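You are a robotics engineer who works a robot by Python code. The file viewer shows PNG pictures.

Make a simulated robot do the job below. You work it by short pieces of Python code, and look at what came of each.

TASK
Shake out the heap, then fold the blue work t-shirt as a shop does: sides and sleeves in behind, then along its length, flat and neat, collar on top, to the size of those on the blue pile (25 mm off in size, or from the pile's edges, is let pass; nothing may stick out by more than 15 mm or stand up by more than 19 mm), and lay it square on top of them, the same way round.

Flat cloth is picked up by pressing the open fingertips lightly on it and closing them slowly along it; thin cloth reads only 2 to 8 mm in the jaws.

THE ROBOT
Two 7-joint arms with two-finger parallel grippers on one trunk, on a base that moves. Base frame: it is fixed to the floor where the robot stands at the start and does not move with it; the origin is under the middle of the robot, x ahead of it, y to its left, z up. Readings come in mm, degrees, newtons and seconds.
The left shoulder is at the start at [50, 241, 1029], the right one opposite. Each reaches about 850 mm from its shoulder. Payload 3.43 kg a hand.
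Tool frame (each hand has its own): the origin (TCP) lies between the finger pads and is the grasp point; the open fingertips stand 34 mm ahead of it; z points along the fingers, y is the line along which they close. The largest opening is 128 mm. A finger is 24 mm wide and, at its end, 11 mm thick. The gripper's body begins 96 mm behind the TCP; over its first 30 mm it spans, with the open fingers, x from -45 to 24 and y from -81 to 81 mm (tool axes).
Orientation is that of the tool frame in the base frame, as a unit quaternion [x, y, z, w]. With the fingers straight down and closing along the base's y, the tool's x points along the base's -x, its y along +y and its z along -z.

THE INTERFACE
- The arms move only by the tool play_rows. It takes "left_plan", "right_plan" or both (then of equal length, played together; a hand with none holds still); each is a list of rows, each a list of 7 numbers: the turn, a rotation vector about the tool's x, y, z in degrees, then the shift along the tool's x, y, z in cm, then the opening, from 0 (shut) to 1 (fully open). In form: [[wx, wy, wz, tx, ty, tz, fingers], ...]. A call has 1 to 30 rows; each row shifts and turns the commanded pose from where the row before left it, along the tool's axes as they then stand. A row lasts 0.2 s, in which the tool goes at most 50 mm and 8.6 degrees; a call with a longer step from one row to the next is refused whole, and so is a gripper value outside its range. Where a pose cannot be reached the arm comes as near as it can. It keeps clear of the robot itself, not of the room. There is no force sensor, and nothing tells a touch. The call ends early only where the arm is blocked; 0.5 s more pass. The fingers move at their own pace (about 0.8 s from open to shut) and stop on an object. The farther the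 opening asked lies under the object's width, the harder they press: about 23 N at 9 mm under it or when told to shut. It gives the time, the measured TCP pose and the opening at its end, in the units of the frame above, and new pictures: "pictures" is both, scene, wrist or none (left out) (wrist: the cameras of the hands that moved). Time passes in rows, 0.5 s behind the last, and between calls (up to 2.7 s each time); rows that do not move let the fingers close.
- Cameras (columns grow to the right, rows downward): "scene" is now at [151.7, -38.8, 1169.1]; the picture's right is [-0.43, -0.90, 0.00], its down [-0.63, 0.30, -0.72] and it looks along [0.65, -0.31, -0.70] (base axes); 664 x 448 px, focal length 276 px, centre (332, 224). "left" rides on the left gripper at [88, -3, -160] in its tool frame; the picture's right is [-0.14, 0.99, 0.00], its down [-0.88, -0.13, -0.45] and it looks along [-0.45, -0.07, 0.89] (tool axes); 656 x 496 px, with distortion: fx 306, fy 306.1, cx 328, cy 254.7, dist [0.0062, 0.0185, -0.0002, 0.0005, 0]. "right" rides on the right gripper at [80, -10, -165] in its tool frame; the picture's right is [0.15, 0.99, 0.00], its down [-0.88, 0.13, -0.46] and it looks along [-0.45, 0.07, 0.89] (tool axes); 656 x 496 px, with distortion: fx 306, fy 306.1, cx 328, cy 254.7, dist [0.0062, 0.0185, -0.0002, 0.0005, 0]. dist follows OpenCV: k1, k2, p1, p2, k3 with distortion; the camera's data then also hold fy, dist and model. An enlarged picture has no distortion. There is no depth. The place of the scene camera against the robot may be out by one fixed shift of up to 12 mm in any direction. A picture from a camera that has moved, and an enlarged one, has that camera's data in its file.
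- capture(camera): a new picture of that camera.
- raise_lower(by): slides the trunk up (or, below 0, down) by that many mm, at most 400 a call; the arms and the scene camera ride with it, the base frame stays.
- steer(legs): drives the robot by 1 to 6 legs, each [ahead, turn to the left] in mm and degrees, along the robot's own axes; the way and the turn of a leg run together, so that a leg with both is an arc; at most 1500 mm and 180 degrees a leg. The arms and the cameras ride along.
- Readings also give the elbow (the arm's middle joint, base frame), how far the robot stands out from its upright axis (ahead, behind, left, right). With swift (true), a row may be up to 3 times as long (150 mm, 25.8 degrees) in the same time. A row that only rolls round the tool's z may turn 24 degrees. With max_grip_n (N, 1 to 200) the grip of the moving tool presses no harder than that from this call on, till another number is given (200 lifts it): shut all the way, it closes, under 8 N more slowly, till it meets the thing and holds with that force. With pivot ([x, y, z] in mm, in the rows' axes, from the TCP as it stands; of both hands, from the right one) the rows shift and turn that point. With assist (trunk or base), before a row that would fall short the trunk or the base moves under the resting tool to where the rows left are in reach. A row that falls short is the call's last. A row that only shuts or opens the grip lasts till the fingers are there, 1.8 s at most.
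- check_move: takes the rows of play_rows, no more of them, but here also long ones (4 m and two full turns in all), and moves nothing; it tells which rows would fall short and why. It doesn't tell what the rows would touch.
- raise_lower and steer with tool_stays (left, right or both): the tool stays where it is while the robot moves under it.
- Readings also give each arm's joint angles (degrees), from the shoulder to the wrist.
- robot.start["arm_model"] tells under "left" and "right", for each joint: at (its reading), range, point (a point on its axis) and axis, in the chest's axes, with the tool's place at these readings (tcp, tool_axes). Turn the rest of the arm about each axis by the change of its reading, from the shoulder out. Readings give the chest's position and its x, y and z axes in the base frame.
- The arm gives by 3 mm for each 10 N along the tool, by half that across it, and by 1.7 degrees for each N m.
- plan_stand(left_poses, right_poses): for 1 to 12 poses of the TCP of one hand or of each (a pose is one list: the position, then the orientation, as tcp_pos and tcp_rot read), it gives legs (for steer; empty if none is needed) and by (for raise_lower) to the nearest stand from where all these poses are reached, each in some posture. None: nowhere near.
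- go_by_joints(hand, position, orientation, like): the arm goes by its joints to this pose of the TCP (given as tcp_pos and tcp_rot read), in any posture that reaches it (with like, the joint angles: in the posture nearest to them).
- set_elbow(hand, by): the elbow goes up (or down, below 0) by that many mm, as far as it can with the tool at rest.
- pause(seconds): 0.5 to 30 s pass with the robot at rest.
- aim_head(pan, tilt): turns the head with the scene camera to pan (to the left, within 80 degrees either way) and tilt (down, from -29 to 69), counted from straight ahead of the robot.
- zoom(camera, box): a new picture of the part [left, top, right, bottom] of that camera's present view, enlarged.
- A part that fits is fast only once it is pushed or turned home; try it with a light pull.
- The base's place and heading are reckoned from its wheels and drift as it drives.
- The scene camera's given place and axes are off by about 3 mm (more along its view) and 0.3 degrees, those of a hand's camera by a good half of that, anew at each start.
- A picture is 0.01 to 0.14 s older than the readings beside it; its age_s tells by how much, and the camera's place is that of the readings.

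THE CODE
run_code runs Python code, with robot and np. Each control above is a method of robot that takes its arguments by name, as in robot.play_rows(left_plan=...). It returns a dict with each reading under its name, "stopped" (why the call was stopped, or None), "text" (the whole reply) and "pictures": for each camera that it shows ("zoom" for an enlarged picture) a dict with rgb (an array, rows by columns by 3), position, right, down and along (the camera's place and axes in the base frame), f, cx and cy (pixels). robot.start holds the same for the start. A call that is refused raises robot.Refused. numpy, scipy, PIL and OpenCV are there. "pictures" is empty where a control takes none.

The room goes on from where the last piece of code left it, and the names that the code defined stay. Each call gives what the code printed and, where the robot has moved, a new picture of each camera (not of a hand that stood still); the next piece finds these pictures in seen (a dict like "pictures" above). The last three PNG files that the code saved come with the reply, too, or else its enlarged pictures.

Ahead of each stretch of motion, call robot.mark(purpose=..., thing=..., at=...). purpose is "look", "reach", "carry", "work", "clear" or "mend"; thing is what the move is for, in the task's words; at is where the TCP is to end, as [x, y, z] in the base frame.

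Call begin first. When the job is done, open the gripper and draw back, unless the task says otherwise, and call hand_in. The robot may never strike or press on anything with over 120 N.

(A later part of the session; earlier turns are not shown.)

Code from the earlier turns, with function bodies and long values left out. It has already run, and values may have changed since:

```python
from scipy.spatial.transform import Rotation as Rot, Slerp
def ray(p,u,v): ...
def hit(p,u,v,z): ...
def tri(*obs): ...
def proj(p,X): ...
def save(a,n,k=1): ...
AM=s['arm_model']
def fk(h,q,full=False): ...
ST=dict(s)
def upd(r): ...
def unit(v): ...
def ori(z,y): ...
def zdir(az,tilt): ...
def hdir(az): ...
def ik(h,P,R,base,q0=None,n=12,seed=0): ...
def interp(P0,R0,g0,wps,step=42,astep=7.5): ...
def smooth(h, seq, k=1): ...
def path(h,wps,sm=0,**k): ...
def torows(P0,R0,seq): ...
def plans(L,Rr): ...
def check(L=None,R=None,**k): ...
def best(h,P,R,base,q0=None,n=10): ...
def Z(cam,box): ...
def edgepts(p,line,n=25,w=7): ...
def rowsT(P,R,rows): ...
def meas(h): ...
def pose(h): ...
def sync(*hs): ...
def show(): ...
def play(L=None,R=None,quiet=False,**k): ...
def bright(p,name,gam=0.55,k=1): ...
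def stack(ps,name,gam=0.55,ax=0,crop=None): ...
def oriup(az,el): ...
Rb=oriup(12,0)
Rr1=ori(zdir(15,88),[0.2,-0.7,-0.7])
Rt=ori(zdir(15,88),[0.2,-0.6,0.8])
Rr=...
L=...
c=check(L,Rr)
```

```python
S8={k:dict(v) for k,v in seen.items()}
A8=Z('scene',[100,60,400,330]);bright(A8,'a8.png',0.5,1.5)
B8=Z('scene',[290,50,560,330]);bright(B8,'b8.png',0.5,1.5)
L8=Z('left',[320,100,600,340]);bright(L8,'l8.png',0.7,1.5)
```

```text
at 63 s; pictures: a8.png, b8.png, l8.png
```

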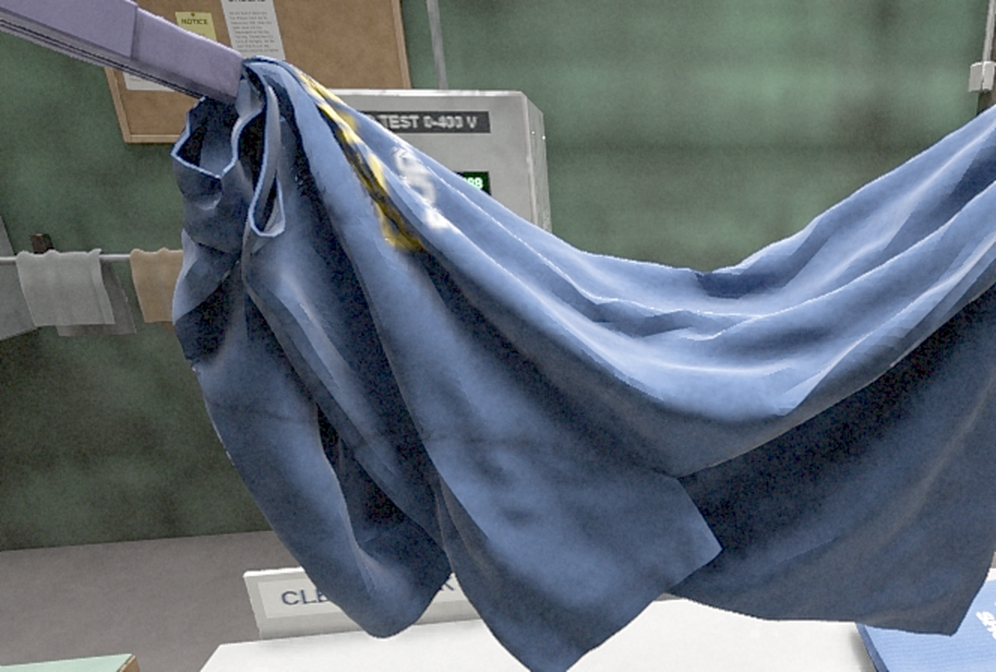

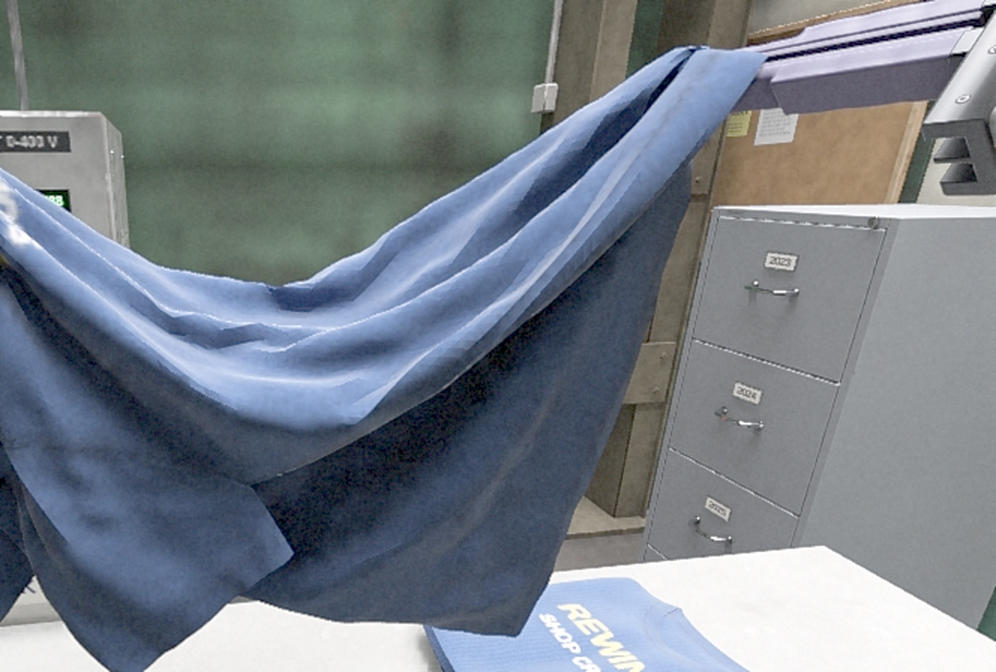

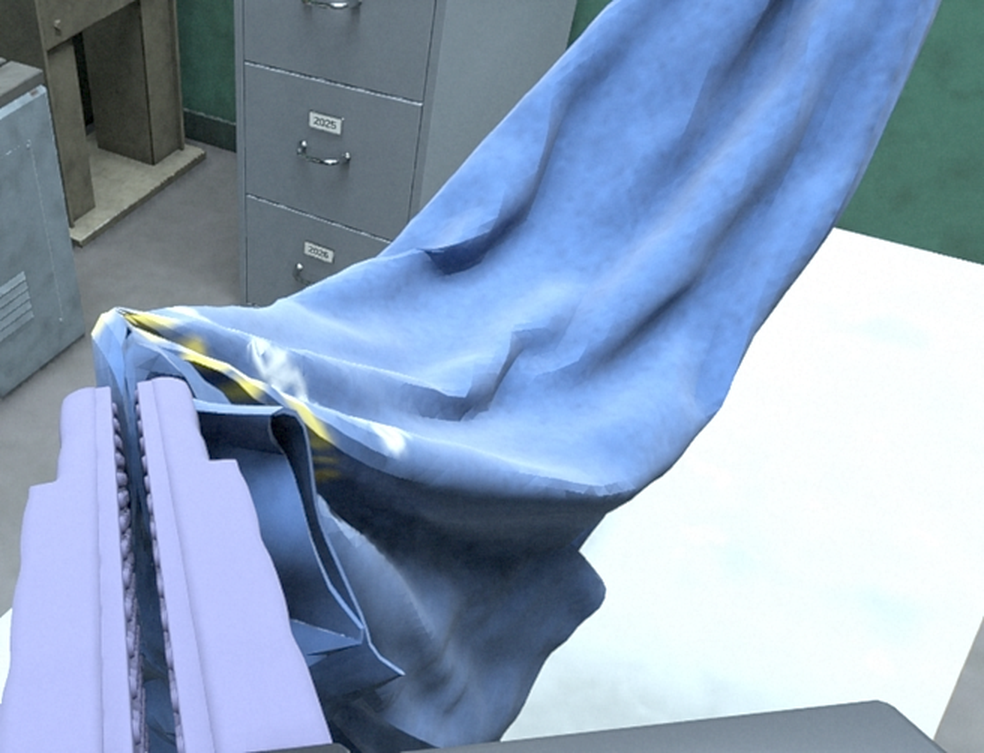

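```python
Rt2=ori(zdir(20,92),[0.2,-0.3,0.9])
Rl2=ori(zdir(-50,75),hdir(220))
Rr=path('right',[dict(p=[650,-350,1580],R=Slerp([0,1],Rot.concatenate([Rt,Rt2]))(0.6),n=6),dict(p=[630,-230,1680],R=Rt2,n=6)],sm=1)
L=path('left',[dict(p=[690,50,1250],n=6),dict(p=[665,-110,1100],R=Rl2,n=6),dict(p=[662,-112,1095],g=0.55,n=3),dict(p=[560,10,1090],g=0.7,R=ori(zdir(-55,85),hdir(215)),n=5)],sm=1)
print([round(np.linalg.norm(a[0]-b[0])) for a,b in zip(L,Rr)])
c=check(L,Rr)
if 'every row' in c['text']:
    robot.mark(purpose='work',thing='shake out the blue work t-shirt: let it hang from the hem corner',at=[560,10,1090])
    r=play(L,Rr)
```

```text
[517, 504, 497, 498, 506, 513, 514, 516, 525, 542, 565, 589]
left hand would fall short: row 18, 19, 20 (row 18: joint 4, 5 at its end (1 is at the shoulder); short by 23.0 mm and 1.0 degrees; the last pose is in reach with the trunk moved by -300.0 mm; with assist the robot looks for a place from which the rows are in reach)
at 63 s; pictures: scene
```

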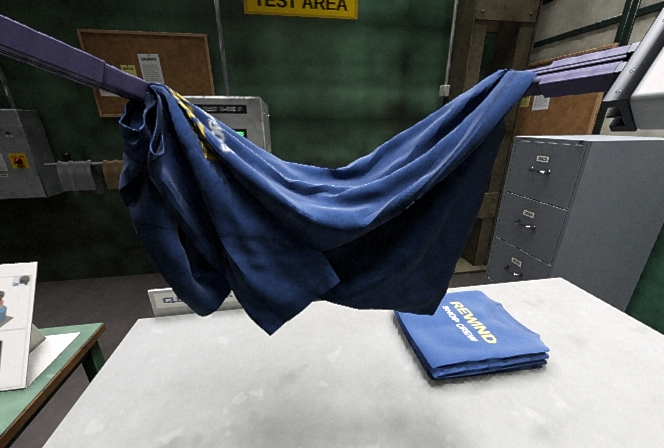

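```python
Rl2=ori(zdir(-62,75),hdir(208))
L=path('left',[dict(p=[690,50,1250],n=6),dict(p=[665,-110,1100],R=Rl2,n=6),dict(p=[664,-112,1095],g=0.55,n=3),dict(p=[630,30,1070],g=0.7,R=ori(zdir(-75,85),hdir(195)),n=5)],sm=1)
c=check(L,Rr)
if 'every row' in c['text']:
    robot.mark(purpose='work',thing='shake out the blue work t-shirt: let it hang from the hem corner',at=[630,30,1070])
    r=play(L,Rr)
    r=upd(robot.aim_head(pan=8,tilt=36))
```

```text
every row is in reach
left rows 20 err [ 1.3 -1.8 -0.6] deg 0.4
right rows 20 err [ 2.5 -1.1  0.8] deg 0.2
left [ 631.3   28.2 1069.4] z [0.26, -0.96, -0.08] y [-0.97, -0.26, -0.0] w 89.2 q [-7.7, 102.2, -29.7, 120.4, -130.8, -37.9, 24.4] elb [422.0, 437.0, 1277.0]
right [ 632.5 -231.1 1680.8] z [0.94, 0.34, 0.04] y [0.09, -0.36, 0.93] w 3.2 q [157.0, 11.7, -121.1, 52.5, -18.8, 29.4, -78.2] elb [168.0, -364.0, 1502.0]
t 68.8 base [124.3, -28.5, -25.0] chest [125.5, -27.6, 1223.8] head [14.9, 20.0]
at 70 s; pictures: scene, right, left
```

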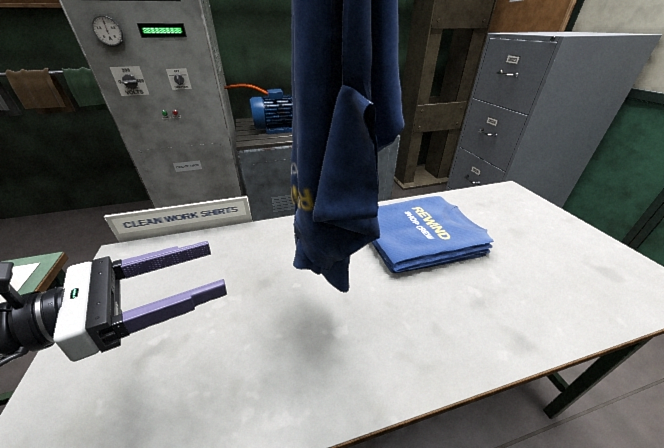

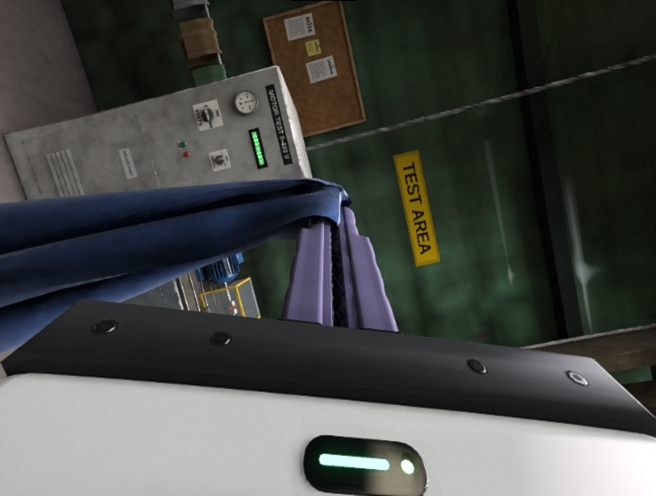

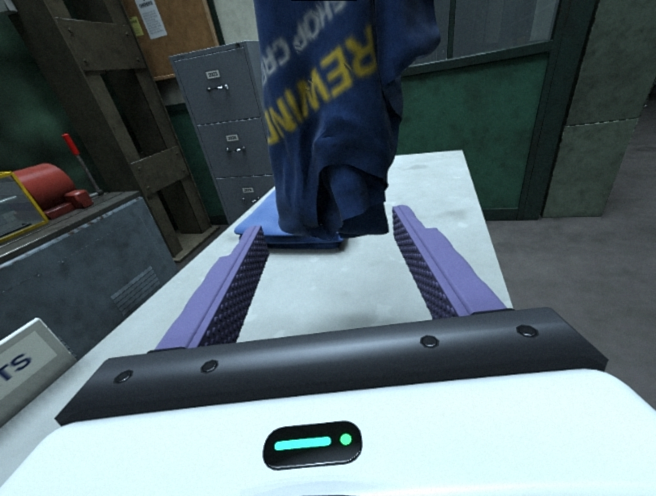

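```python
S9={k:dict(v) for k,v in seen.items()}
A9=Z('scene',[240,60,450,200]);B9=Z('scene',[240,165,450,305]);stack([A9,B9],'a9.png',0.45)
L9=Z('left',[230,0,480,250]);bright(L9,'l9.png',0.5,1.5)
```

```text
at 72 s; pictures: a9.png, l9.png
```

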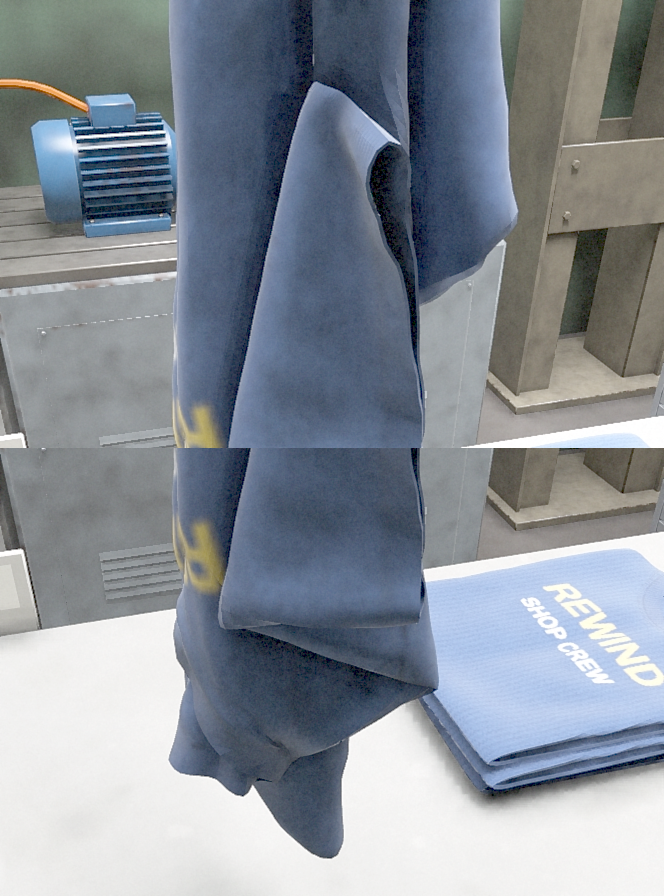

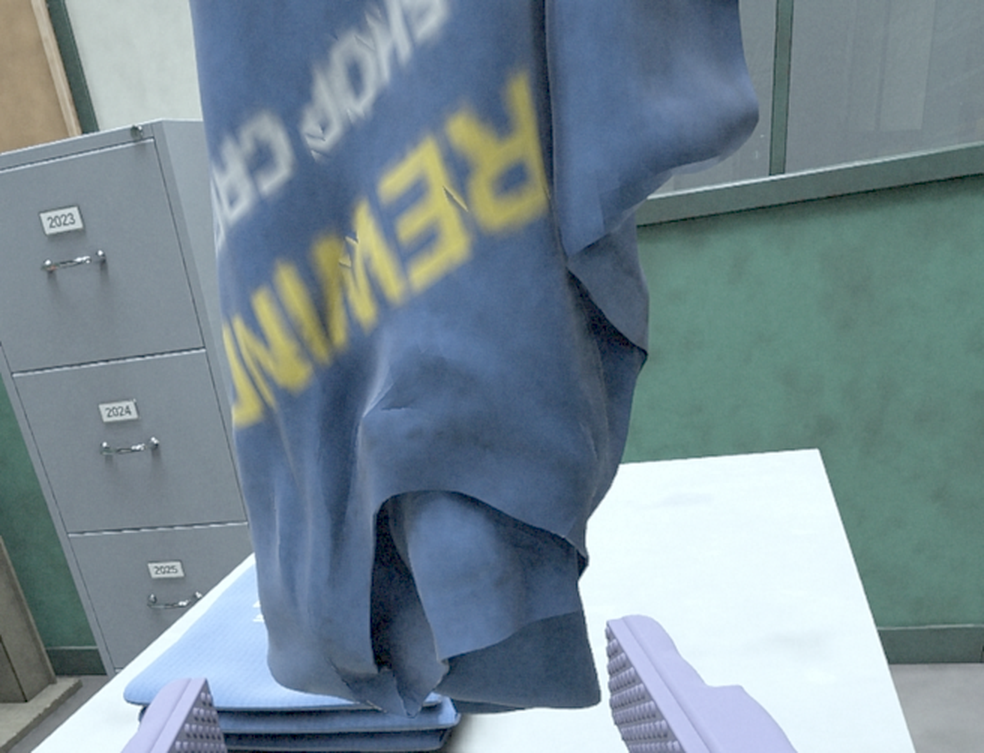

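```python
F1,e1=tri((B9,222,178),(L9,381,170));Tp,e2=tri((B9,420,174),(L9,500,92));F2,e3=tri((B9,437,240),(L9,432,235));Nk,e4=tri((B9,285,315),(L9,390,370))
print(F1,e1,Tp,e2,F2,e3,Nk,e4)
print([round(np.linalg.norm(a-b)) for a,b in((Tp,F1),(F1,F2),(F2,Nk))])
for pt in [(A9,318,82),(A9,400,145),(A9,517,225),(B9,330,408)]:
    o,d=ray(*pt);print([o+d*(x-o[0])/d[0] for x in(600,630,660)])
print(S9['scene']['position'])
L9b=Z('left',[350,10,470,130]);bright(L9b,'l9b.png',0.45)
B9b=Z('scene',[295,185,400,260]);bright(B9b,'b9b.png',0.4)
```

```text
[ 614.7 -150.2 1139.7] [0.9, 0.9] [ 560.9 -226.2 1162.3] [0.4, 0.4] [ 596.7 -258.  1091.1] [1.3, 1.3] [ 620.3 -182.7 1033.1] [1.1, 1.1]
[96, 120, 98]
[array([ 600. , -189.8, 1322.7]), array([ 630. , -199.7, 1317.6]), array([ 660. , -209.7, 1312.4])]
[array([ 600. , -222.3, 1300. ]), array([ 630. , -235.3, 1292.7]), array([ 660. , -248.2, 1285.4])]
[array([ 600. , -276.5, 1265.8]), array([ 630. , -294.6, 1255.2]), array([ 660. , -312.7, 1244.6])]
[array([ 600. , -204. ,  972.1]), array([ 630. , -215.2,  933.8]), array([ 660. , -226.5,  895.5])]
[ 282.2  -84.8 1377.7]
at 72 s; pictures: l9b.png, b9b.png
```

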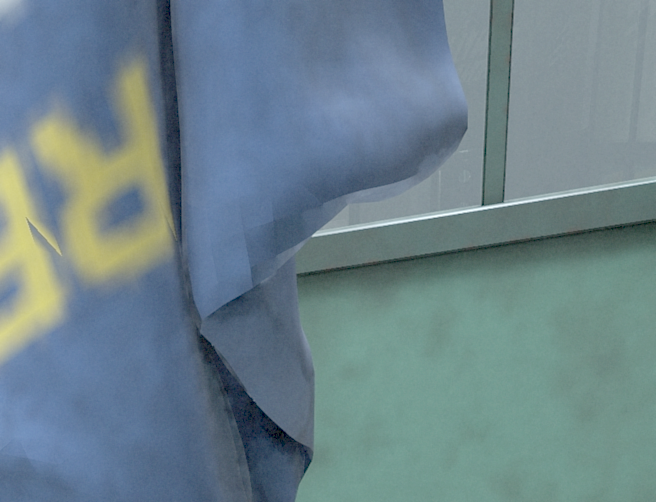

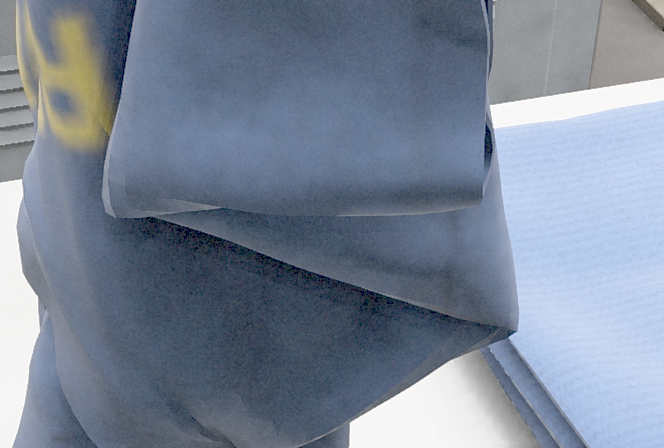

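```python
print('R top',tri((B9b,105,146),(L9b,172,250)),'R foot',tri((B9b,88,17),(L9b,137,62)),'R leg',tri((B9b,38,22),(L9b,42,125)),'R bowl',tri((B9b,55,130),(L9b,80,262)))
print('F1',tri((B9b,112,216),(L9b,202,320)),'F2',tri((B9b,515,332),(L9b,312,447)),'tip',tri((B9b,482,205),(L9b,466,128)))
print(S9['left']['position'])
L9c=Z('left',[345,0,425,110]);bright(L9c,'l9c.png',0.4)
```

```text
R top (array([ 622. , -151.6, 1153.8]), [0.2, 0.2]) R foot (array([ 626.6, -150.2, 1187.9]), [0.2, 0.2]) R leg (array([ 645.1, -140.8, 1179.2]), [1.0, 1.0]) R bowl (array([ 639.1, -141.8, 1152.6]), [2.6, 2.6])
F1 (array([ 615.5, -150.9, 1138.5]), [1.5, 1.5]) F2 (array([ 596.4, -257.5, 1091.7]), [2.3, 2.3]) tip (array([ 558. , -224.1, 1165.9]), [1.6, 1.6])
[ 578.3  179.  1164.7]
at 72 s; pictures: l9c.png
```

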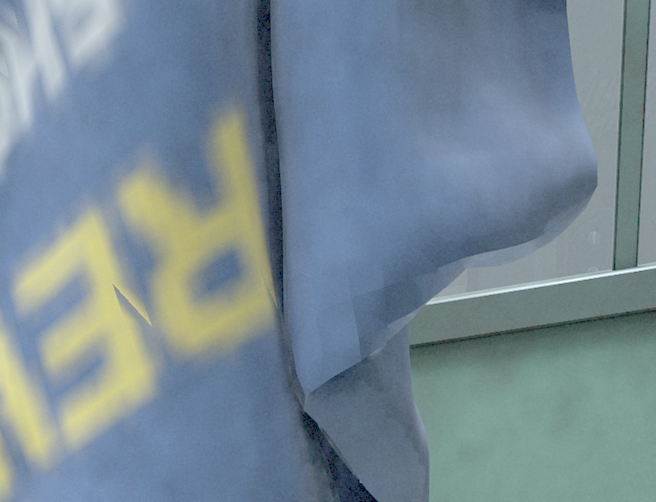

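```python
B1=(125.5,-27.6,-25,1224)
def margin(h,q):
    rg=np.array(AM[h]['range']);return float(np.min(np.minimum(q-rg[:,0],rg[:,1]-q)))
def feas(h,P,R,base,q0,n=3):
    o=[q for e,q in ik(h,P,R,base,q0,n) if e<1.5]
    if not o: return -1,None
    q=max(o,key=lambda q:margin(h,q));return margin(h,q),q
Pr0,Rr0=pose('right');ax0=Pr0+Rr0.apply([8,0,22]);print(ax0)
qR=ST['right_joint angles']
for phi in(-60,-75,-90):
  Rz=Rot.from_euler('z',phi,degrees=True)
  for axy in[(560,-260),(540,-330),(590,-330),(600,-400),(520,-400)]:
    for el in(0,20):
        Rn=Rot.from_rotvec(hdir(20+phi-90)*np.radians(el))*Rz*Rr0
        A=np.array([*axy,1675.]);Pn=A-Rn.apply([8,0,22])
        m,q=feas('right',Pn,Rn,B1,qR,2)
        if m<0: continue
        f1=A+Rz.apply(F1-ax0);Ra_=oriup(52+phi,-10);z=Ra_.as_matrix()[:,2]
        m1,q1=feas('left',f1-45*z,Ra_,B1,[60,40,-60,90,-90,30,0]);m2,q2=feas('left',f1-170*z,Ra_,B1,[60,40,-60,90,-90,30,0])
        print(phi,axy,el,'R %.0f'%m,q.round(),'L %.0f %.0f'%(m1,m2),f1)
```

```text
[ 648.  -215.5 1683.7]
-60 (560, -260) 0 R 2 [ 168.   -3. -111.   59.  -98.   79.   -2.] L 6 -1 [ 599.9 -198.5 1131.1]
-60 (560, -260) 20 R 6 [109. -17. -32.  81. 151.  94. -42.] L 6 -1 [ 599.9 -198.5 1131.1]
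-60 (540, -330) 0 R 5 [120. -16. -17.  70. 159. 106. -51.] L 2 -1 [ 579.9 -268.5 1131.1]
-60 (540, -330) 20 R 8 [105.  -9. -28.  90. 156.  93. -47.] L 2 -1 [ 579.9 -268.5 1131.1]
-60 (590, -330) 0 R 2 [ 168.   -0. -125.   59.  -92.   67.   -4.] L 4 -1 [ 629.9 -268.5 1131.1]
-60 (590, -330) 20 R 9 [103. -14. -25.  80. 151.  84. -45.] L 4 -1 [ 629.9 -268.5 1131.1]
-60 (600, -400) 0 R 2 [117. -12. -15.  60. 162.  92. -50.] L 2 -1 [ 639.9 -338.5 1131.1]
-60 (600, -400) 20 R 3 [ 167.    9. -135.   80. -127.   57.   28.] L 2 -1 [ 639.9 -338.5 1131.1]
-60 (520, -400) 0 R 9 [115. -14.  -6.  76. 154. 103. -63.] L -1 -1 [ 559.9 -338.5 1131.1]
-60 (520, -400) 20 R 4 [101.  -3. -20.  95. 160.  90. -54.] L -1 -1 [ 559.9 -338.5 1131.1]
-75 (560, -260) 0 R 2 [ 166.  -21. -126.   35.  -90.   87.   -8.] L 6 -1 [ 614.5 -211.  1131.1]
-75 (560, -260) 20 R 5 [117. -18. -44.  66. 150. 101. -33.] L 6 -1 [ 614.5 -211.  1131.1]
-75 (540, -330) 0 R 5 [126. -18. -28.  55. 156. 107. -42.] L 8 2 [ 594.5 -281.  1131.1]
-75 (540, -330) 20 R 6 [106. -17. -29.  78. 137.  94. -48.] L 8 2 [ 594.5 -281.  1131.1]
-75 (590, -330) 0 R 2 [ 165.  -19. -145.   38.  -76.   74.   -8.] L 6 10 [ 644.5 -281.  1131.1]
-75 (590, -330) 20 R 6 [108. -17. -32.  66. 140.  89. -39.] L 6 10 [ 644.5 -281.  1131.1]
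-75 (600, -400) 0 R 6 [124. -17. -21.  42. 151.  92. -40.] L 13 2 [ 654.5 -351.  1131.1]
-75 (600, -400) 20 R 13 [105. -10. -30.  68. 143.  83. -40.] L 13 2 [ 654.5 -351.  1131.1]
-75 (520, -400) 0 R 9 [119. -14. -17.  65. 146. 104. -54.] L 7 -1 [ 574.5 -351.  1131.1]
-75 (520, -400) 20 R 17 [104.  -5. -29.  87. 147.  94. -49.] L 7 -1 [ 574.5 -351.  1131.1]
-90 (560, -260) 20 R 2 [ 153.  -21. -112.   44. -135.  100.   -1.] L 8 -1 [ 625.3 -226.7 1131.1]
-90 (540, -330) 0 R 2 [ 155.  -21. -115.   25. -116.   98.  -14.] L 3 -1 [ 605.3 -296.7 1131.1]
-90 (540, -330) 20 R 5 [113. -18. -39.  62. 133. 100. -41.] L 3 -1 [ 605.3 -296.7 1131.1]
-90 (590, -330) 20 R 5 [121. -18. -50.  45. 147.  96. -26.] L 5 -1 [ 655.3 -296.7 1131.1]
-90 (600, -400) 20 R 7 [112. -16. -34.  49. 131.  86. -32.] L 10 2 [ 665.3 -366.7 1131.1]
-90 (520, -400) 0 R 6 [125. -17. -25.  47. 140. 105. -43.] L 8 2 [ 585.3 -366.7 1131.1]
-90 (520, -400) 20 R 10 [105. -13. -28.  73. 126.  92. -50.] L 8 2 [ 585.3 -366.7 1131.1]
at 72 s; pictures: none, as the robot has not moved
```

```python
F1=np.array([615.5,-150.9,1138.5]);Tp=np.array([559,-225,1164.]);F2=np.array([596.4,-257.5,1091.7])
G=F1+(Tp-F1)*0.55;print(G)
qL=ST['left_joint angles']
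for az in(-38,-50,-60):
  for el in(30,40,50):
    z=zdir(az,90+el);x=hdir(az-90);Rq=ori(z,np.cross(z,x))
    for back in(0,90):
        P=G-back*z+[0,0,-10]
        o=[q for e,q in ik('left',P,Rq,B1,qL,5) if e<1.5]
        print(az,el,back,[(round(margin('left',q)),q.round().astype(int).tolist()) for q in sorted(o,key=lambda q:-margin('left',q))[:2]])
# more points along the seam's lower edge
print(tri((B9b,225,208),(L9b,300,258)),tri((B9b,350,216),(L9b,400,195)))
```

```text
[ 584.4 -191.7 1152.5]
-38 30 0 [(25, [-3, 2, -32, 119, 71, 18, 10]), (10, [-6, -3, -29, 119, -120, -13, -162])]
-38 30 90 [(20, [-21, 6, -32, 124, 35, 23, 42]), (20, [-20, 6, -33, 124, -143, -24, -140])]
-38 40 0 [(33, [5, 10, -40, 110, 54, 34, 32]), (25, [4, 9, -39, 110, -127, -33, -147])]
-38 40 90 [(32, [-8, 14, -41, 112, 39, 43, 44]), (29, [-5, 18, -45, 112, -135, -46, -141])]
-38 50 0 [(42, [21, 19, -57, 100, 60, 58, 35]), (32, [15, 15, -48, 100, -129, -51, -140])]
-38 50 90 [(31, [-5, 8, -36, 98, 22, 54, 60]), (27, [6, 19, -53, 98, -137, -63, -135])]
-50 30 0 [(24, [3, 16, -34, 120, 77, 16, 21]), (24, [-1, 10, -29, 120, -118, -9, -147])]
-50 30 90 [(18, [-13, 24, -33, 126, 48, 24, 49]), (18, [-7, 31, -41, 126, -117, -31, -143])]
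-50 40 0 [(33, [6, 15, -37, 111, 44, 28, 54]), (33, [11, 21, -44, 111, -123, -34, -135])]
-50 40 90 [(31, [-1, 28, -45, 113, 46, 45, 54]), (31, [1, 30, -47, 113, -132, -46, -128])]
-50 50 0 [(32, [7, 9, -34, 101, 23, 39, 73]), (31, [17, 20, -49, 101, -133, -48, -124])]
-50 50 90 [(33, [-6, 10, -30, 99, 10, 51, 83]), (22, [6, 24, -49, 99, -142, -59, -118])]
-60 30 0 [(25, [1, 13, -25, 119, -19, 7, 124]), (13, [90, 33, -134, 119, 114, 87, 47])]
-60 30 90 [(20, [-2, 41, -41, 124, 56, 31, 58]), (7, [82, 41, -140, 124, 99, 93, 43])]
-60 40 0 [(34, [13, 26, -43, 110, 48, 31, 65]), (15, [85, 29, -132, 110, 106, 95, 49])]
-60 40 90 [(32, [3, 35, -45, 112, 42, 44, 70]), (8, [77, 32, -139, 112, 95, 103, 47])]
-60 50 0 [(34, [8, 11, -31, 100, 11, 39, 94]), (13, [81, 24, -131, 100, 101, 102, 52])]
-60 50 90 [(46, [11, 30, -52, 98, 38, 60, 74]), (7, [3, 23, -39, 98, -157, -54, -95])]
(array([ 596.2, -175.2, 1147.4]), [0.1, 0.1]) (array([ 574. , -199. , 1155.7]), [0.4, 0.4])
at 72 s; pictures: none, as the robot has not moved
```

```python
G=np.array([582,-192,1153.]);nW=hdir(-40)
z=zdir(-40,90+53);Rq=ori(z,np.cross(z,hdir(-130)))
Pg=G-16*nW+[0,0,12];Pp=Pg-70*z;print(Pg,Pp)
R0=pose('left')[1]
L=path('left',[dict(p=[555,-70,1080],R=Slerp([0,1],Rot.concatenate([R0,Rq]))(0.7),g=0.45),dict(p=Pp,R=Rq,g=46/128)],sm=2,astep=8.3)
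print(len(L));c=check(L)
if 'every row' in c['text']:
    robot.mark(purpose='reach',thing='blue work t-shirt, sleeve at the shoulder seam',at=Pg.tolist())
    r=play(L)
    S10={k:dict(v) for k,v in seen.items()}
    L10=Z('left',[200,100,460,320]);bright(L10,'l10.png',0.45)
    B10=Z('scene',[260,160,410,290]);bright(B10,'b10.png',0.45)
```

```text
[ 569.7 -181.7 1165. ] [ 537.5 -154.6 1109.1]
16
every row is in reach
left rows 16 err [ 0.9 -1.9  0.6] deg 0.7
left [ 538.4 -156.5 1109.7] z [0.46, -0.38, 0.8] y [0.61, -0.52, -0.59] w 45.6 q [14.2, 22.7, -59.5, 101.6, -129.4, -65.2, -139.1] elb [389.0, 231.0, 943.0]
right [ 632.7 -230.7 1680.6] z [0.94, 0.34, 0.04] y [0.09, -0.36, 0.93] w 3.2 q [157.0, 11.7, -121.1, 52.5, -18.8, 29.3, -78.2] elb [168.0, -364.0, 1502.0]
t 75.7 base [124.3, -28.5, -25.0] chest [125.5, -27.5, 1223.9] head [8.1, 36.0]
at 76 s; pictures: scene, left, l10.png, b10.png
```

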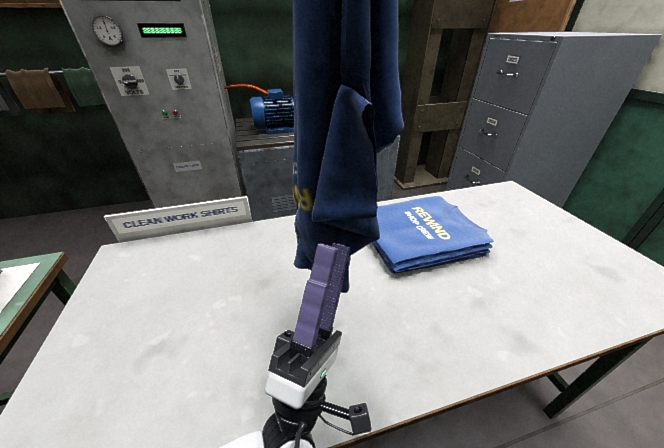

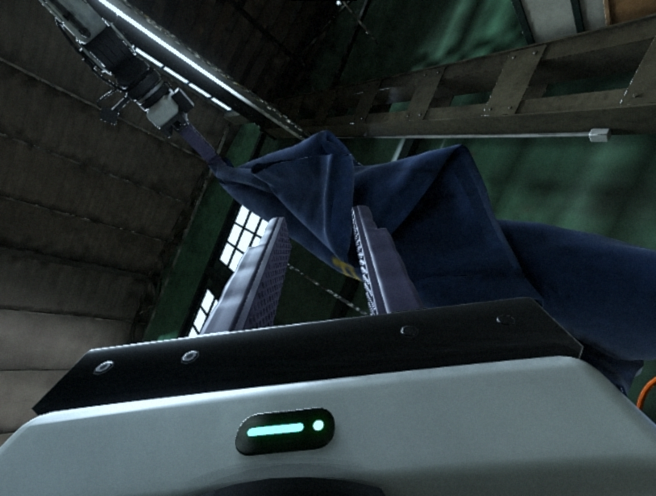

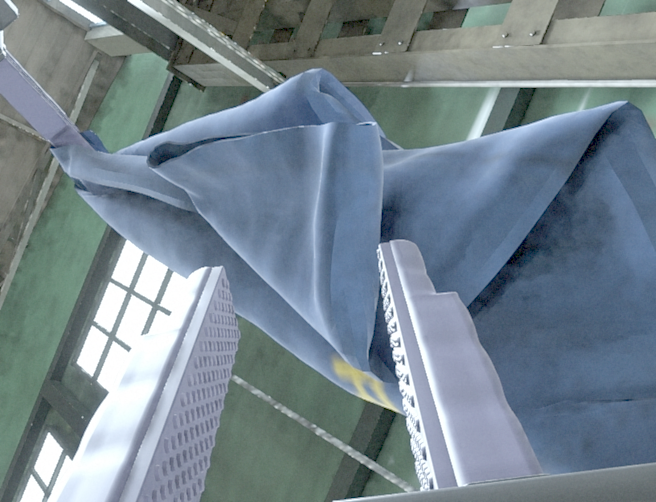

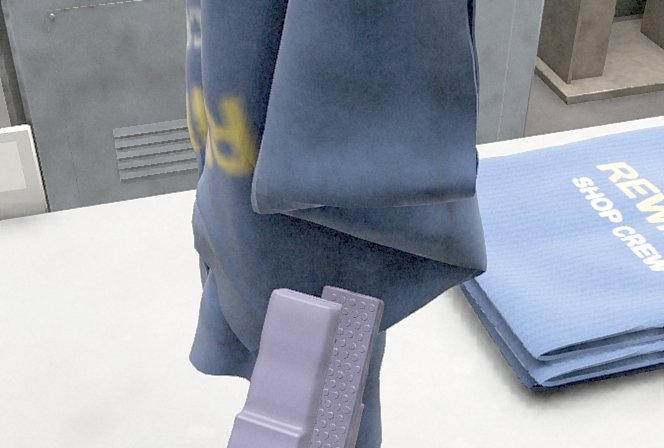

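```python
Pm,Rm=meas('left')
for a,b in[((376,124),(476,195)),((368,372),(256,212)),((625,102),(486,269))]:
    X,e=tri((L10,*a),(B10,*b));print(X,e,'tool',Rm.inv().apply(X-Pm))
for q in [(382,200),(381,235),(377,290)]:
    o,d=ray(L10,*q);o=Rm.inv().apply(o-Pm);d=Rm.inv().apply(d);print([o+d*(zz-o[2])/d[2] for zz in(60,70,80)])
print(proj(L10,[Pm+Rm.apply(v) for v in([12,23,34],[12,-23,34],[-12,23,34])])[0])
```

```text
[ 569.  -233.8 1159.6] [2.1, 2.1] tool [39.4 29.4 83.5]
[ 601.6 -151.8 1145.4] [0.1, 0.1] tool [-44.3  14.9  55.8]
[ 599.4 -260.2 1091.5] [1.6, 1.6] tool [ 39.5 102.3  52.7]
[array([17. , 27.1, 60. ]), array([14.2, 27.6, 70. ]), array([11.5, 28. , 80. ])]
[array([ 5.2, 25.4, 60. ]), array([ 1.9, 25.8, 70. ]), array([-1.4, 26.3, 80. ])]
[array([-14.5,  21.9,  60. ]), array([-18.6,  22.1,  70. ]), array([-22.7,  22.4,  80. ])]
[[377.  240.9]
 [226.8 262.4]
 [385.5 313.3]]
at 76 s; pictures: none, as the robot has not moved
```

```python
Pc,Rc=pose('left')
L=path('left',[dict(p=Pc+Rc.apply([-3,10,20]),n=2),dict(p=Pc+Rc.apply([-3,10,72]),n=4)])
r=play(L)
L11=Z('left',[200,100,460,320]);bright(L11,'l11.png',0.45)
B11=Z('scene',[260,140,410,270]);bright(B11,'b11.png',0.45)
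```

```text
left rows 6 err [ 1.6 -1.4  0.6] deg 0.5
left [ 580.3 -186.7 1161.2] z [0.46, -0.38, 0.8] y [0.61, -0.52, -0.6] w 45.6 q [21.6, 19.1, -55.6, 101.2, -122.9, -57.0, -141.7] elb [417.0, 198.0, 950.0]
right [ 632.8 -230.8 1680.6] z [0.94, 0.34, 0.04] y [0.09, -0.36, 0.93] w 3.2 q [157.0, 11.7, -121.1, 52.4, -18.8, 29.4, -78.3] elb [168.0, -363.0, 1502.0]
t 77.6 base [124.3, -28.5, -25.0] chest [125.6, -27.5, 1223.5] head [8.1, 36.0]
at 79 s; pictures: scene, left, l11.png, b11.png
```

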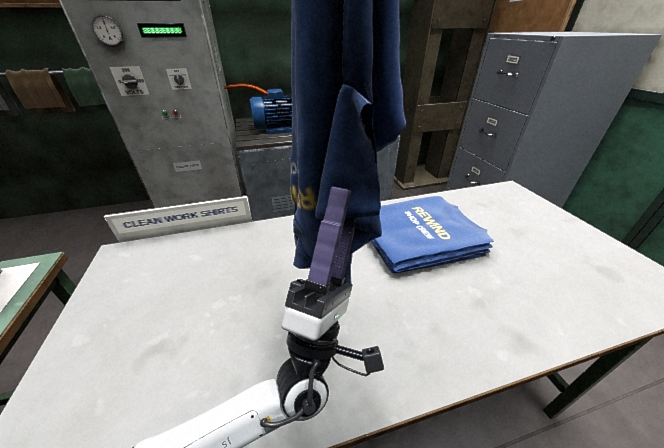

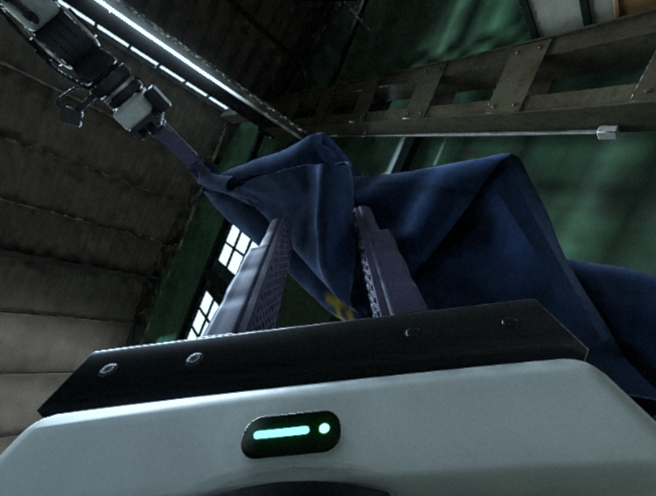

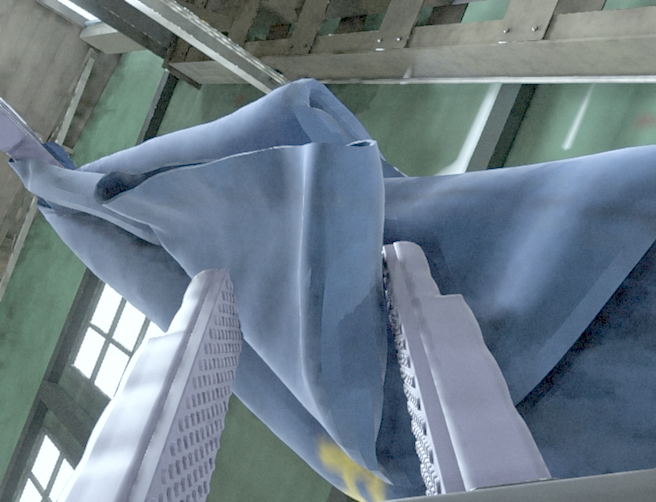

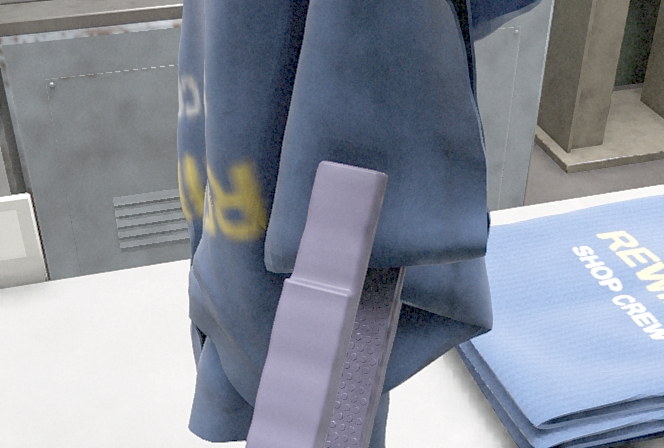

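```python
Pc,Rc=pose('left')
L=path('left',[dict(p=Pc+Rc.apply([0,-2,4]),g=0,n=3),dict(p=Pc+Rc.apply([0,-3,4]),n=2)])
r=play(L)
L11=Z('left',[200,100,460,320]);bright(L11,'l11.png',0.45)
B11=Z('scene',[260,140,410,270]);bright(B11,'b11.png',0.45)
```

```text
left rows 5 err [ 0.6 -1.1  0.2] deg 0.5
left [ 579.3 -186.4 1165.8] z [0.46, -0.38, 0.8] y [0.61, -0.52, -0.6] w 2.7 q [21.6, 19.1, -55.3, 102.2, -122.5, -56.2, -142.4] elb [417.0, 198.0, 950.0]
right [ 632.7 -230.9 1680.6] z [0.94, 0.34, 0.04] y [0.09, -0.36, 0.93] w 3.2 q [157.0, 11.7, -121.1, 52.4, -18.8, 29.4, -78.3] elb [168.0, -363.0, 1502.0]
t 80.0 base [124.3, -28.5, -25.0] chest [125.5, -27.5, 1223.5] head [8.1, 36.0]
at 81 s; pictures: scene, left, l11.png, b11.png
```

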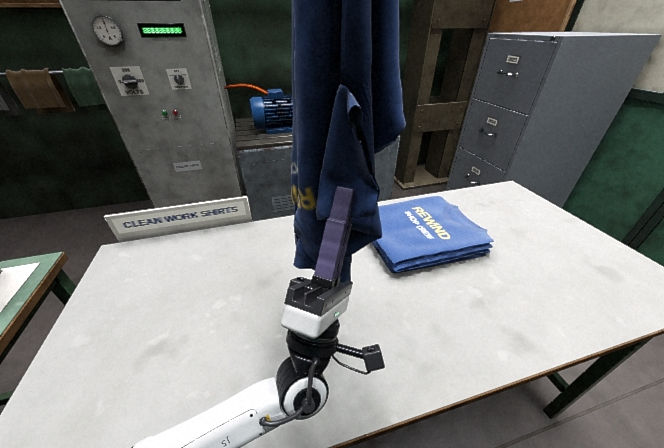

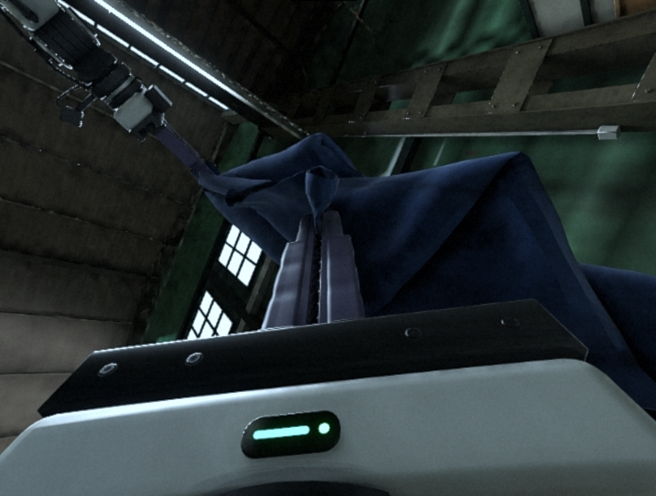

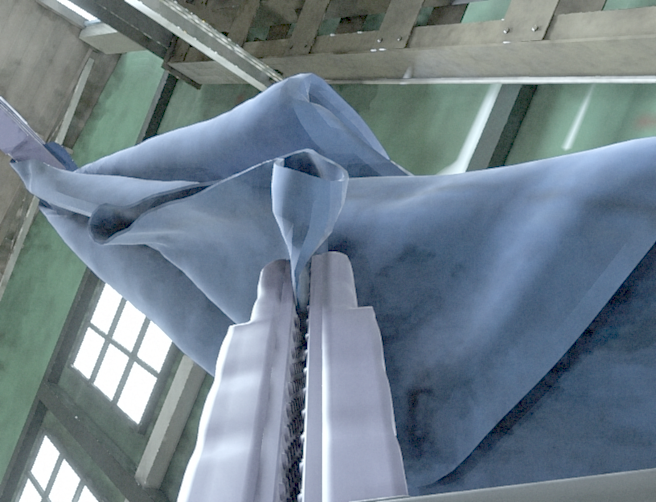

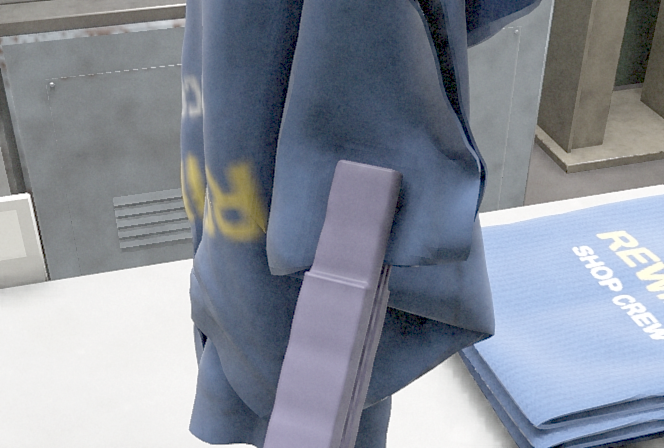

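```python
def c2w(p,z=None):
    bx,by,th=ST['robot x, y, heading'];v=Rot.from_euler('z',th,degrees=True).apply([p[0],p[1],0]);return np.array([bx+v[0],by+v[1],p[2]])
def tip2tcp(T,R,d=30): return np.array(T,float)-R.apply([0,0,d])
def tipof(P,R,d=30): return P+R.apply([0,0,d])
def slerp(A,B,u): return Slerp([0,1],Rot.concatenate([A,B]))(u)
th=ST['robot x, y, heading'][2]
RL=ori(zdir(th-68,85),hdir(th-158));RR=ori(zdir(th+15,78),[0,0,1])
TL=c2w([560,175,1580]);TR=c2w([560,-290,1500])
PL0,RL0=pose('left');PR0,RR0=pose('right');tl0=tipof(PL0,RL0);tr0=tipof(PR0,RR0,22)
n=20;L=[];Rr=[]
d0=tl0-tr0;d1=TL-TR;m0=(tl0+tr0)/2;m1=(TL+TR)/2
rv=np.cross(unit(d0),unit(d1));rv=unit(rv)*np.arccos(unit(d0)@unit(d1))
for i in range(1,n+1):
    u=i/n;u=u*0.6+0.4*(3*u*u-2*u**3)
    d=Rot.from_rotvec(rv*u).apply(unit(d0))*(np.linalg.norm(d0)*(1-u)+np.linalg.norm(d1)*u-35*np.sin(np.pi*u))
    m=m0+(m1-m0)*u
    Ra_=slerp(RL0,RL,u);Rb_=slerp(RR0,RR,u)
    L.append((tip2tcp(m+d/2,Ra_),Ra_,0));Rr.append((tip2tcp(m-d/2,Rb_,22),Rb_,0))
d,_=plans(L,Rr);print(np.degrees((RL0.inv()*RL).magnitude()),[np.abs(np.linalg.norm(np.array(v)[:,a:a+3],axis=1)).max() for v in d.values() for a in(0,3)],np.linalg.norm(d0),np.linalg.norm(d1))
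c=check(L,Rr)
```

```text
129.6806383864032 [np.float64(7.767870239345568), np.float64(2.90530240517185), np.float64(2.2592259693172254), np.float64(2.4769967377650666)] 495.31378363649566 471.83153773354326
left hand would fall short: row 13, 14, 15, 16, 17, 18, 19, 20 (row 13: joint 1, 3 at its end (1 is at the shoulder); short by 18.0 mm and 5.0 degrees; another posture of the arm reaches the last pose; with assist the robot looks for a place from which the rows are in reach)
at 81 s; pictures: scene
```

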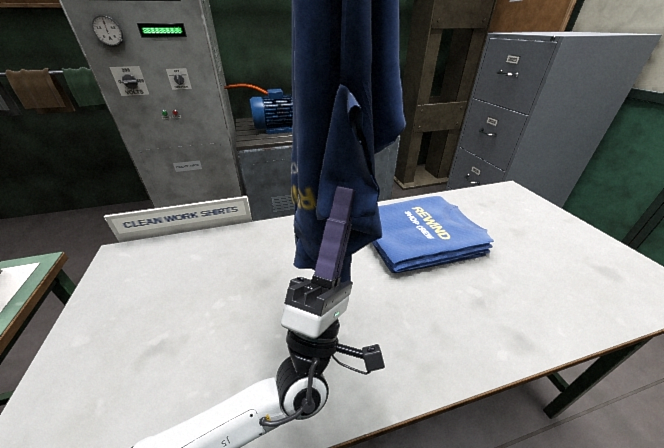

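```python
def spread(TL,TR,RL,RR,bulge,n=20,pw=1.0):
    L=[];Rr=[];d0=tl0-tr0;d1=TL-TR
    rv=np.cross(unit(d0),unit(d1));rv=unit(rv)*np.arccos(unit(d0)@unit(d1));m0=(tl0+tr0)/2;m1=(TL+TR)/2
    for i in range(1,n+1):
        u=i/n
        d=Rot.from_rotvec(rv*u).apply(unit(d0))*(np.linalg.norm(d0)*(1-u)+np.linalg.norm(d1)*u-35*np.sin(np.pi*u))
        m=m0+(m1-m0)*u;b=np.array(bulge)*np.sin(np.pi*u)
        Ra_=slerp(RL0,RL,u**pw);Rb_=slerp(RR0,RR,u)
        L.append((tip2tcp(m+d/2+b,Ra_),Ra_,0));Rr.append((tip2tcp(m-d/2+b*0.4,Rb_,22),Rb_,0))
    return L,Rr
for bulge,pw,ah,az in[((60,-60,0),1,600,-60),((100,-80,0),1,600,-60),((60,-60,0),1.3,600,-60),((100,-80,40),1.3,620,-55)]:
    RL=ori(zdir(th+az,85),hdir(th+az-90))
    L,Rr=spread(c2w([ah,175,1580]),c2w([ah,-290,1500]),RL,RR,bulge,22,pw);print(bulge,pw);check(L,Rr)
```

```text
(60, -60, 0) 1
every row is in reach
(100, -80, 0) 1
every row is in reach
(60, -60, 0) 1.3
every row is in reach
(100, -80, 40) 1.3
every row is in reach
at 81 s; pictures: scene
```

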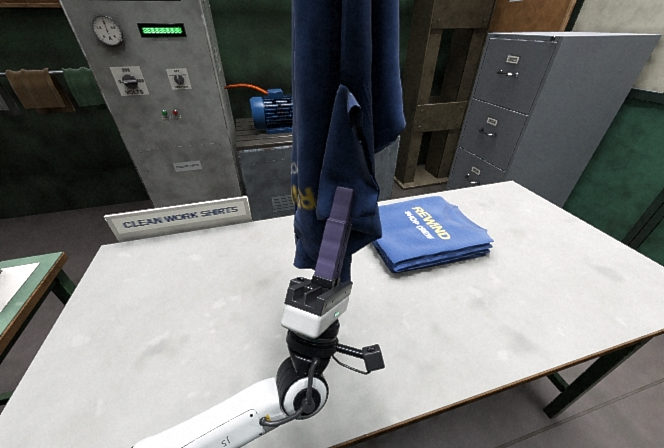

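```python
RL=ori(zdir(th-60,85),hdir(th-150))
L,Rr=spread(c2w([600,175,1580]),c2w([600,-290,1500]),RL,RR,(80,-60,40),20,1)
c=check(L,Rr)
if 'every row' in c['text']:
    robot.mark(purpose='work',thing='shake out the blue work t-shirt: spread it by one side',at=L[-1][0].tolist())
    r=play(L,Rr)
    r=upd(robot.steer(legs=[[0,25]]));sync()
    r=upd(robot.aim_head(pan=-5,tilt=20));show()
```

```text
every row is in reach
left rows 20 err [-0.   1.3  0.2] deg 0.3
right rows 20 err [ 0.3 -0.5  2.4] deg 0.4
left [ 739.4  -92.4 1582.8] z [0.09, -0.99, -0.08] y [-1.0, -0.09, -0.0] w 2.7 q [144.5, 32.3, -127.1, 40.3, 9.5, 66.2, -52.5] elb [487.0, 239.0, 1437.0]
right [ 524.6 -541.7 1507. ] z [0.96, -0.17, -0.21] y [0.21, -0.04, 0.98] w 3.2 q [152.9, 56.0, -112.0, 87.9, -82.5, 48.6, -66.8] elb [51.0, -530.0, 1388.0]
t 86.8 base [124.3, -28.5, -25.0] chest [125.4, -27.6, 1223.7] head [8.1, 36.0]
left [ 711.   169.4 1581.9] z [0.49, -0.87, -0.08] y [-0.87, -0.49, -0.0] w 2.7 q [144.4, 32.5, -127.0, 40.5, 9.5, 66.1, -52.7] elb [343.0, 366.0, 1436.0]
right [ 703.  -327.8 1506.2] z [0.95, 0.25, -0.21] y [0.21, 0.05, 0.98] w 3.2 q [152.8, 56.0, -112.0, 88.0, -82.7, 48.5, -66.6] elb [267.0, -516.0, 1388.0]
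t 90.2 base [122.8, -26.0, -0.2] chest [125.6, -27.5, 1223.7] head [-5.0, 20.1]
at 90 s; pictures: scene, right, left
```

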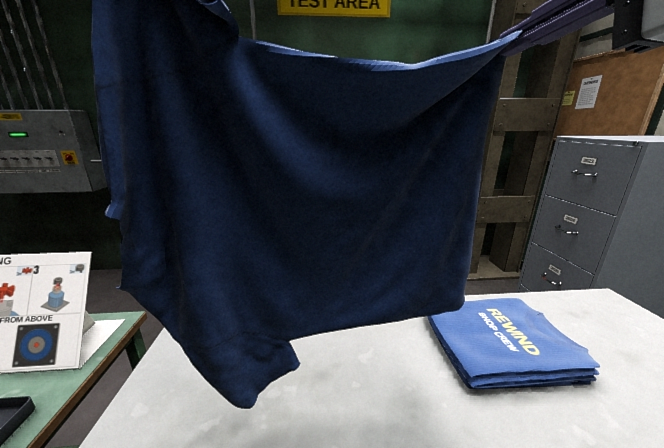

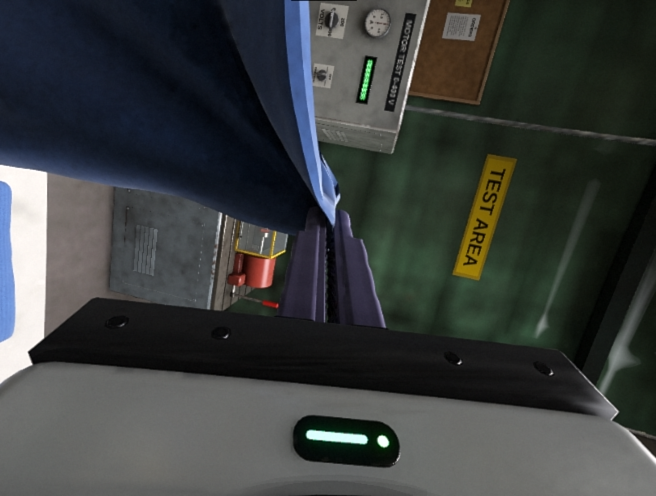

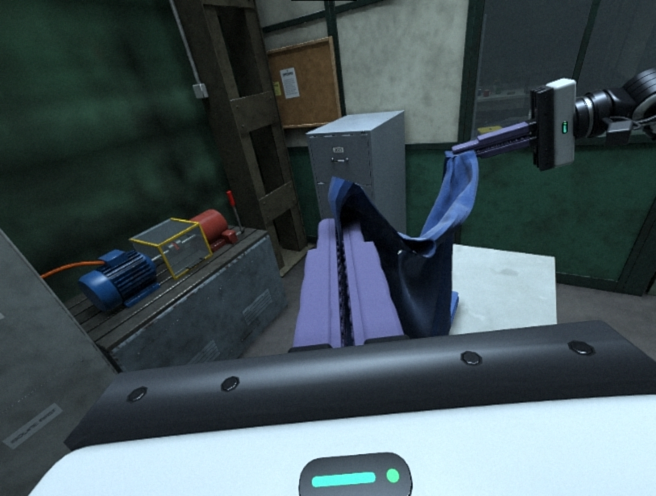

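```python
S12={k:dict(v) for k,v in seen.items()}
bright(S12['scene'],'s12.png',0.45,1.7)
def hitx(p,u,v,x):
    o,d=ray(p,u,v);return o+d*(x-o[0])/d[0]
for nme,q in dict(H=(521,31),Hlow=(465,308),armlow=(292,340),slvcorner=(299,366),tip=(250,408),neck2=(121,288),neck1=(106,213),armpit=(240,38),sh=(180,345)).items(): print(nme,hitx(S12['scene'],*q,728))
print(S12['scene']['position'])
```

```text
H [ 728.  -340.2 1526.4]
Hlow [ 728.  -338.8 1063.4]
armlow [ 728.     2.  1012.4]
slvcorner [728.   -8.7 945.4]
tip [728.   98.8 839.2]
neck2 [ 728.   280.5 1145.5]
neck1 [ 728.   269.3 1277.5]
armpit [ 728.    44.4 1509.5]
sh [ 728.   208.6 1017.8]
[ 299.6  -37.  1405.8]
at 90 s; pictures: s12.png
```

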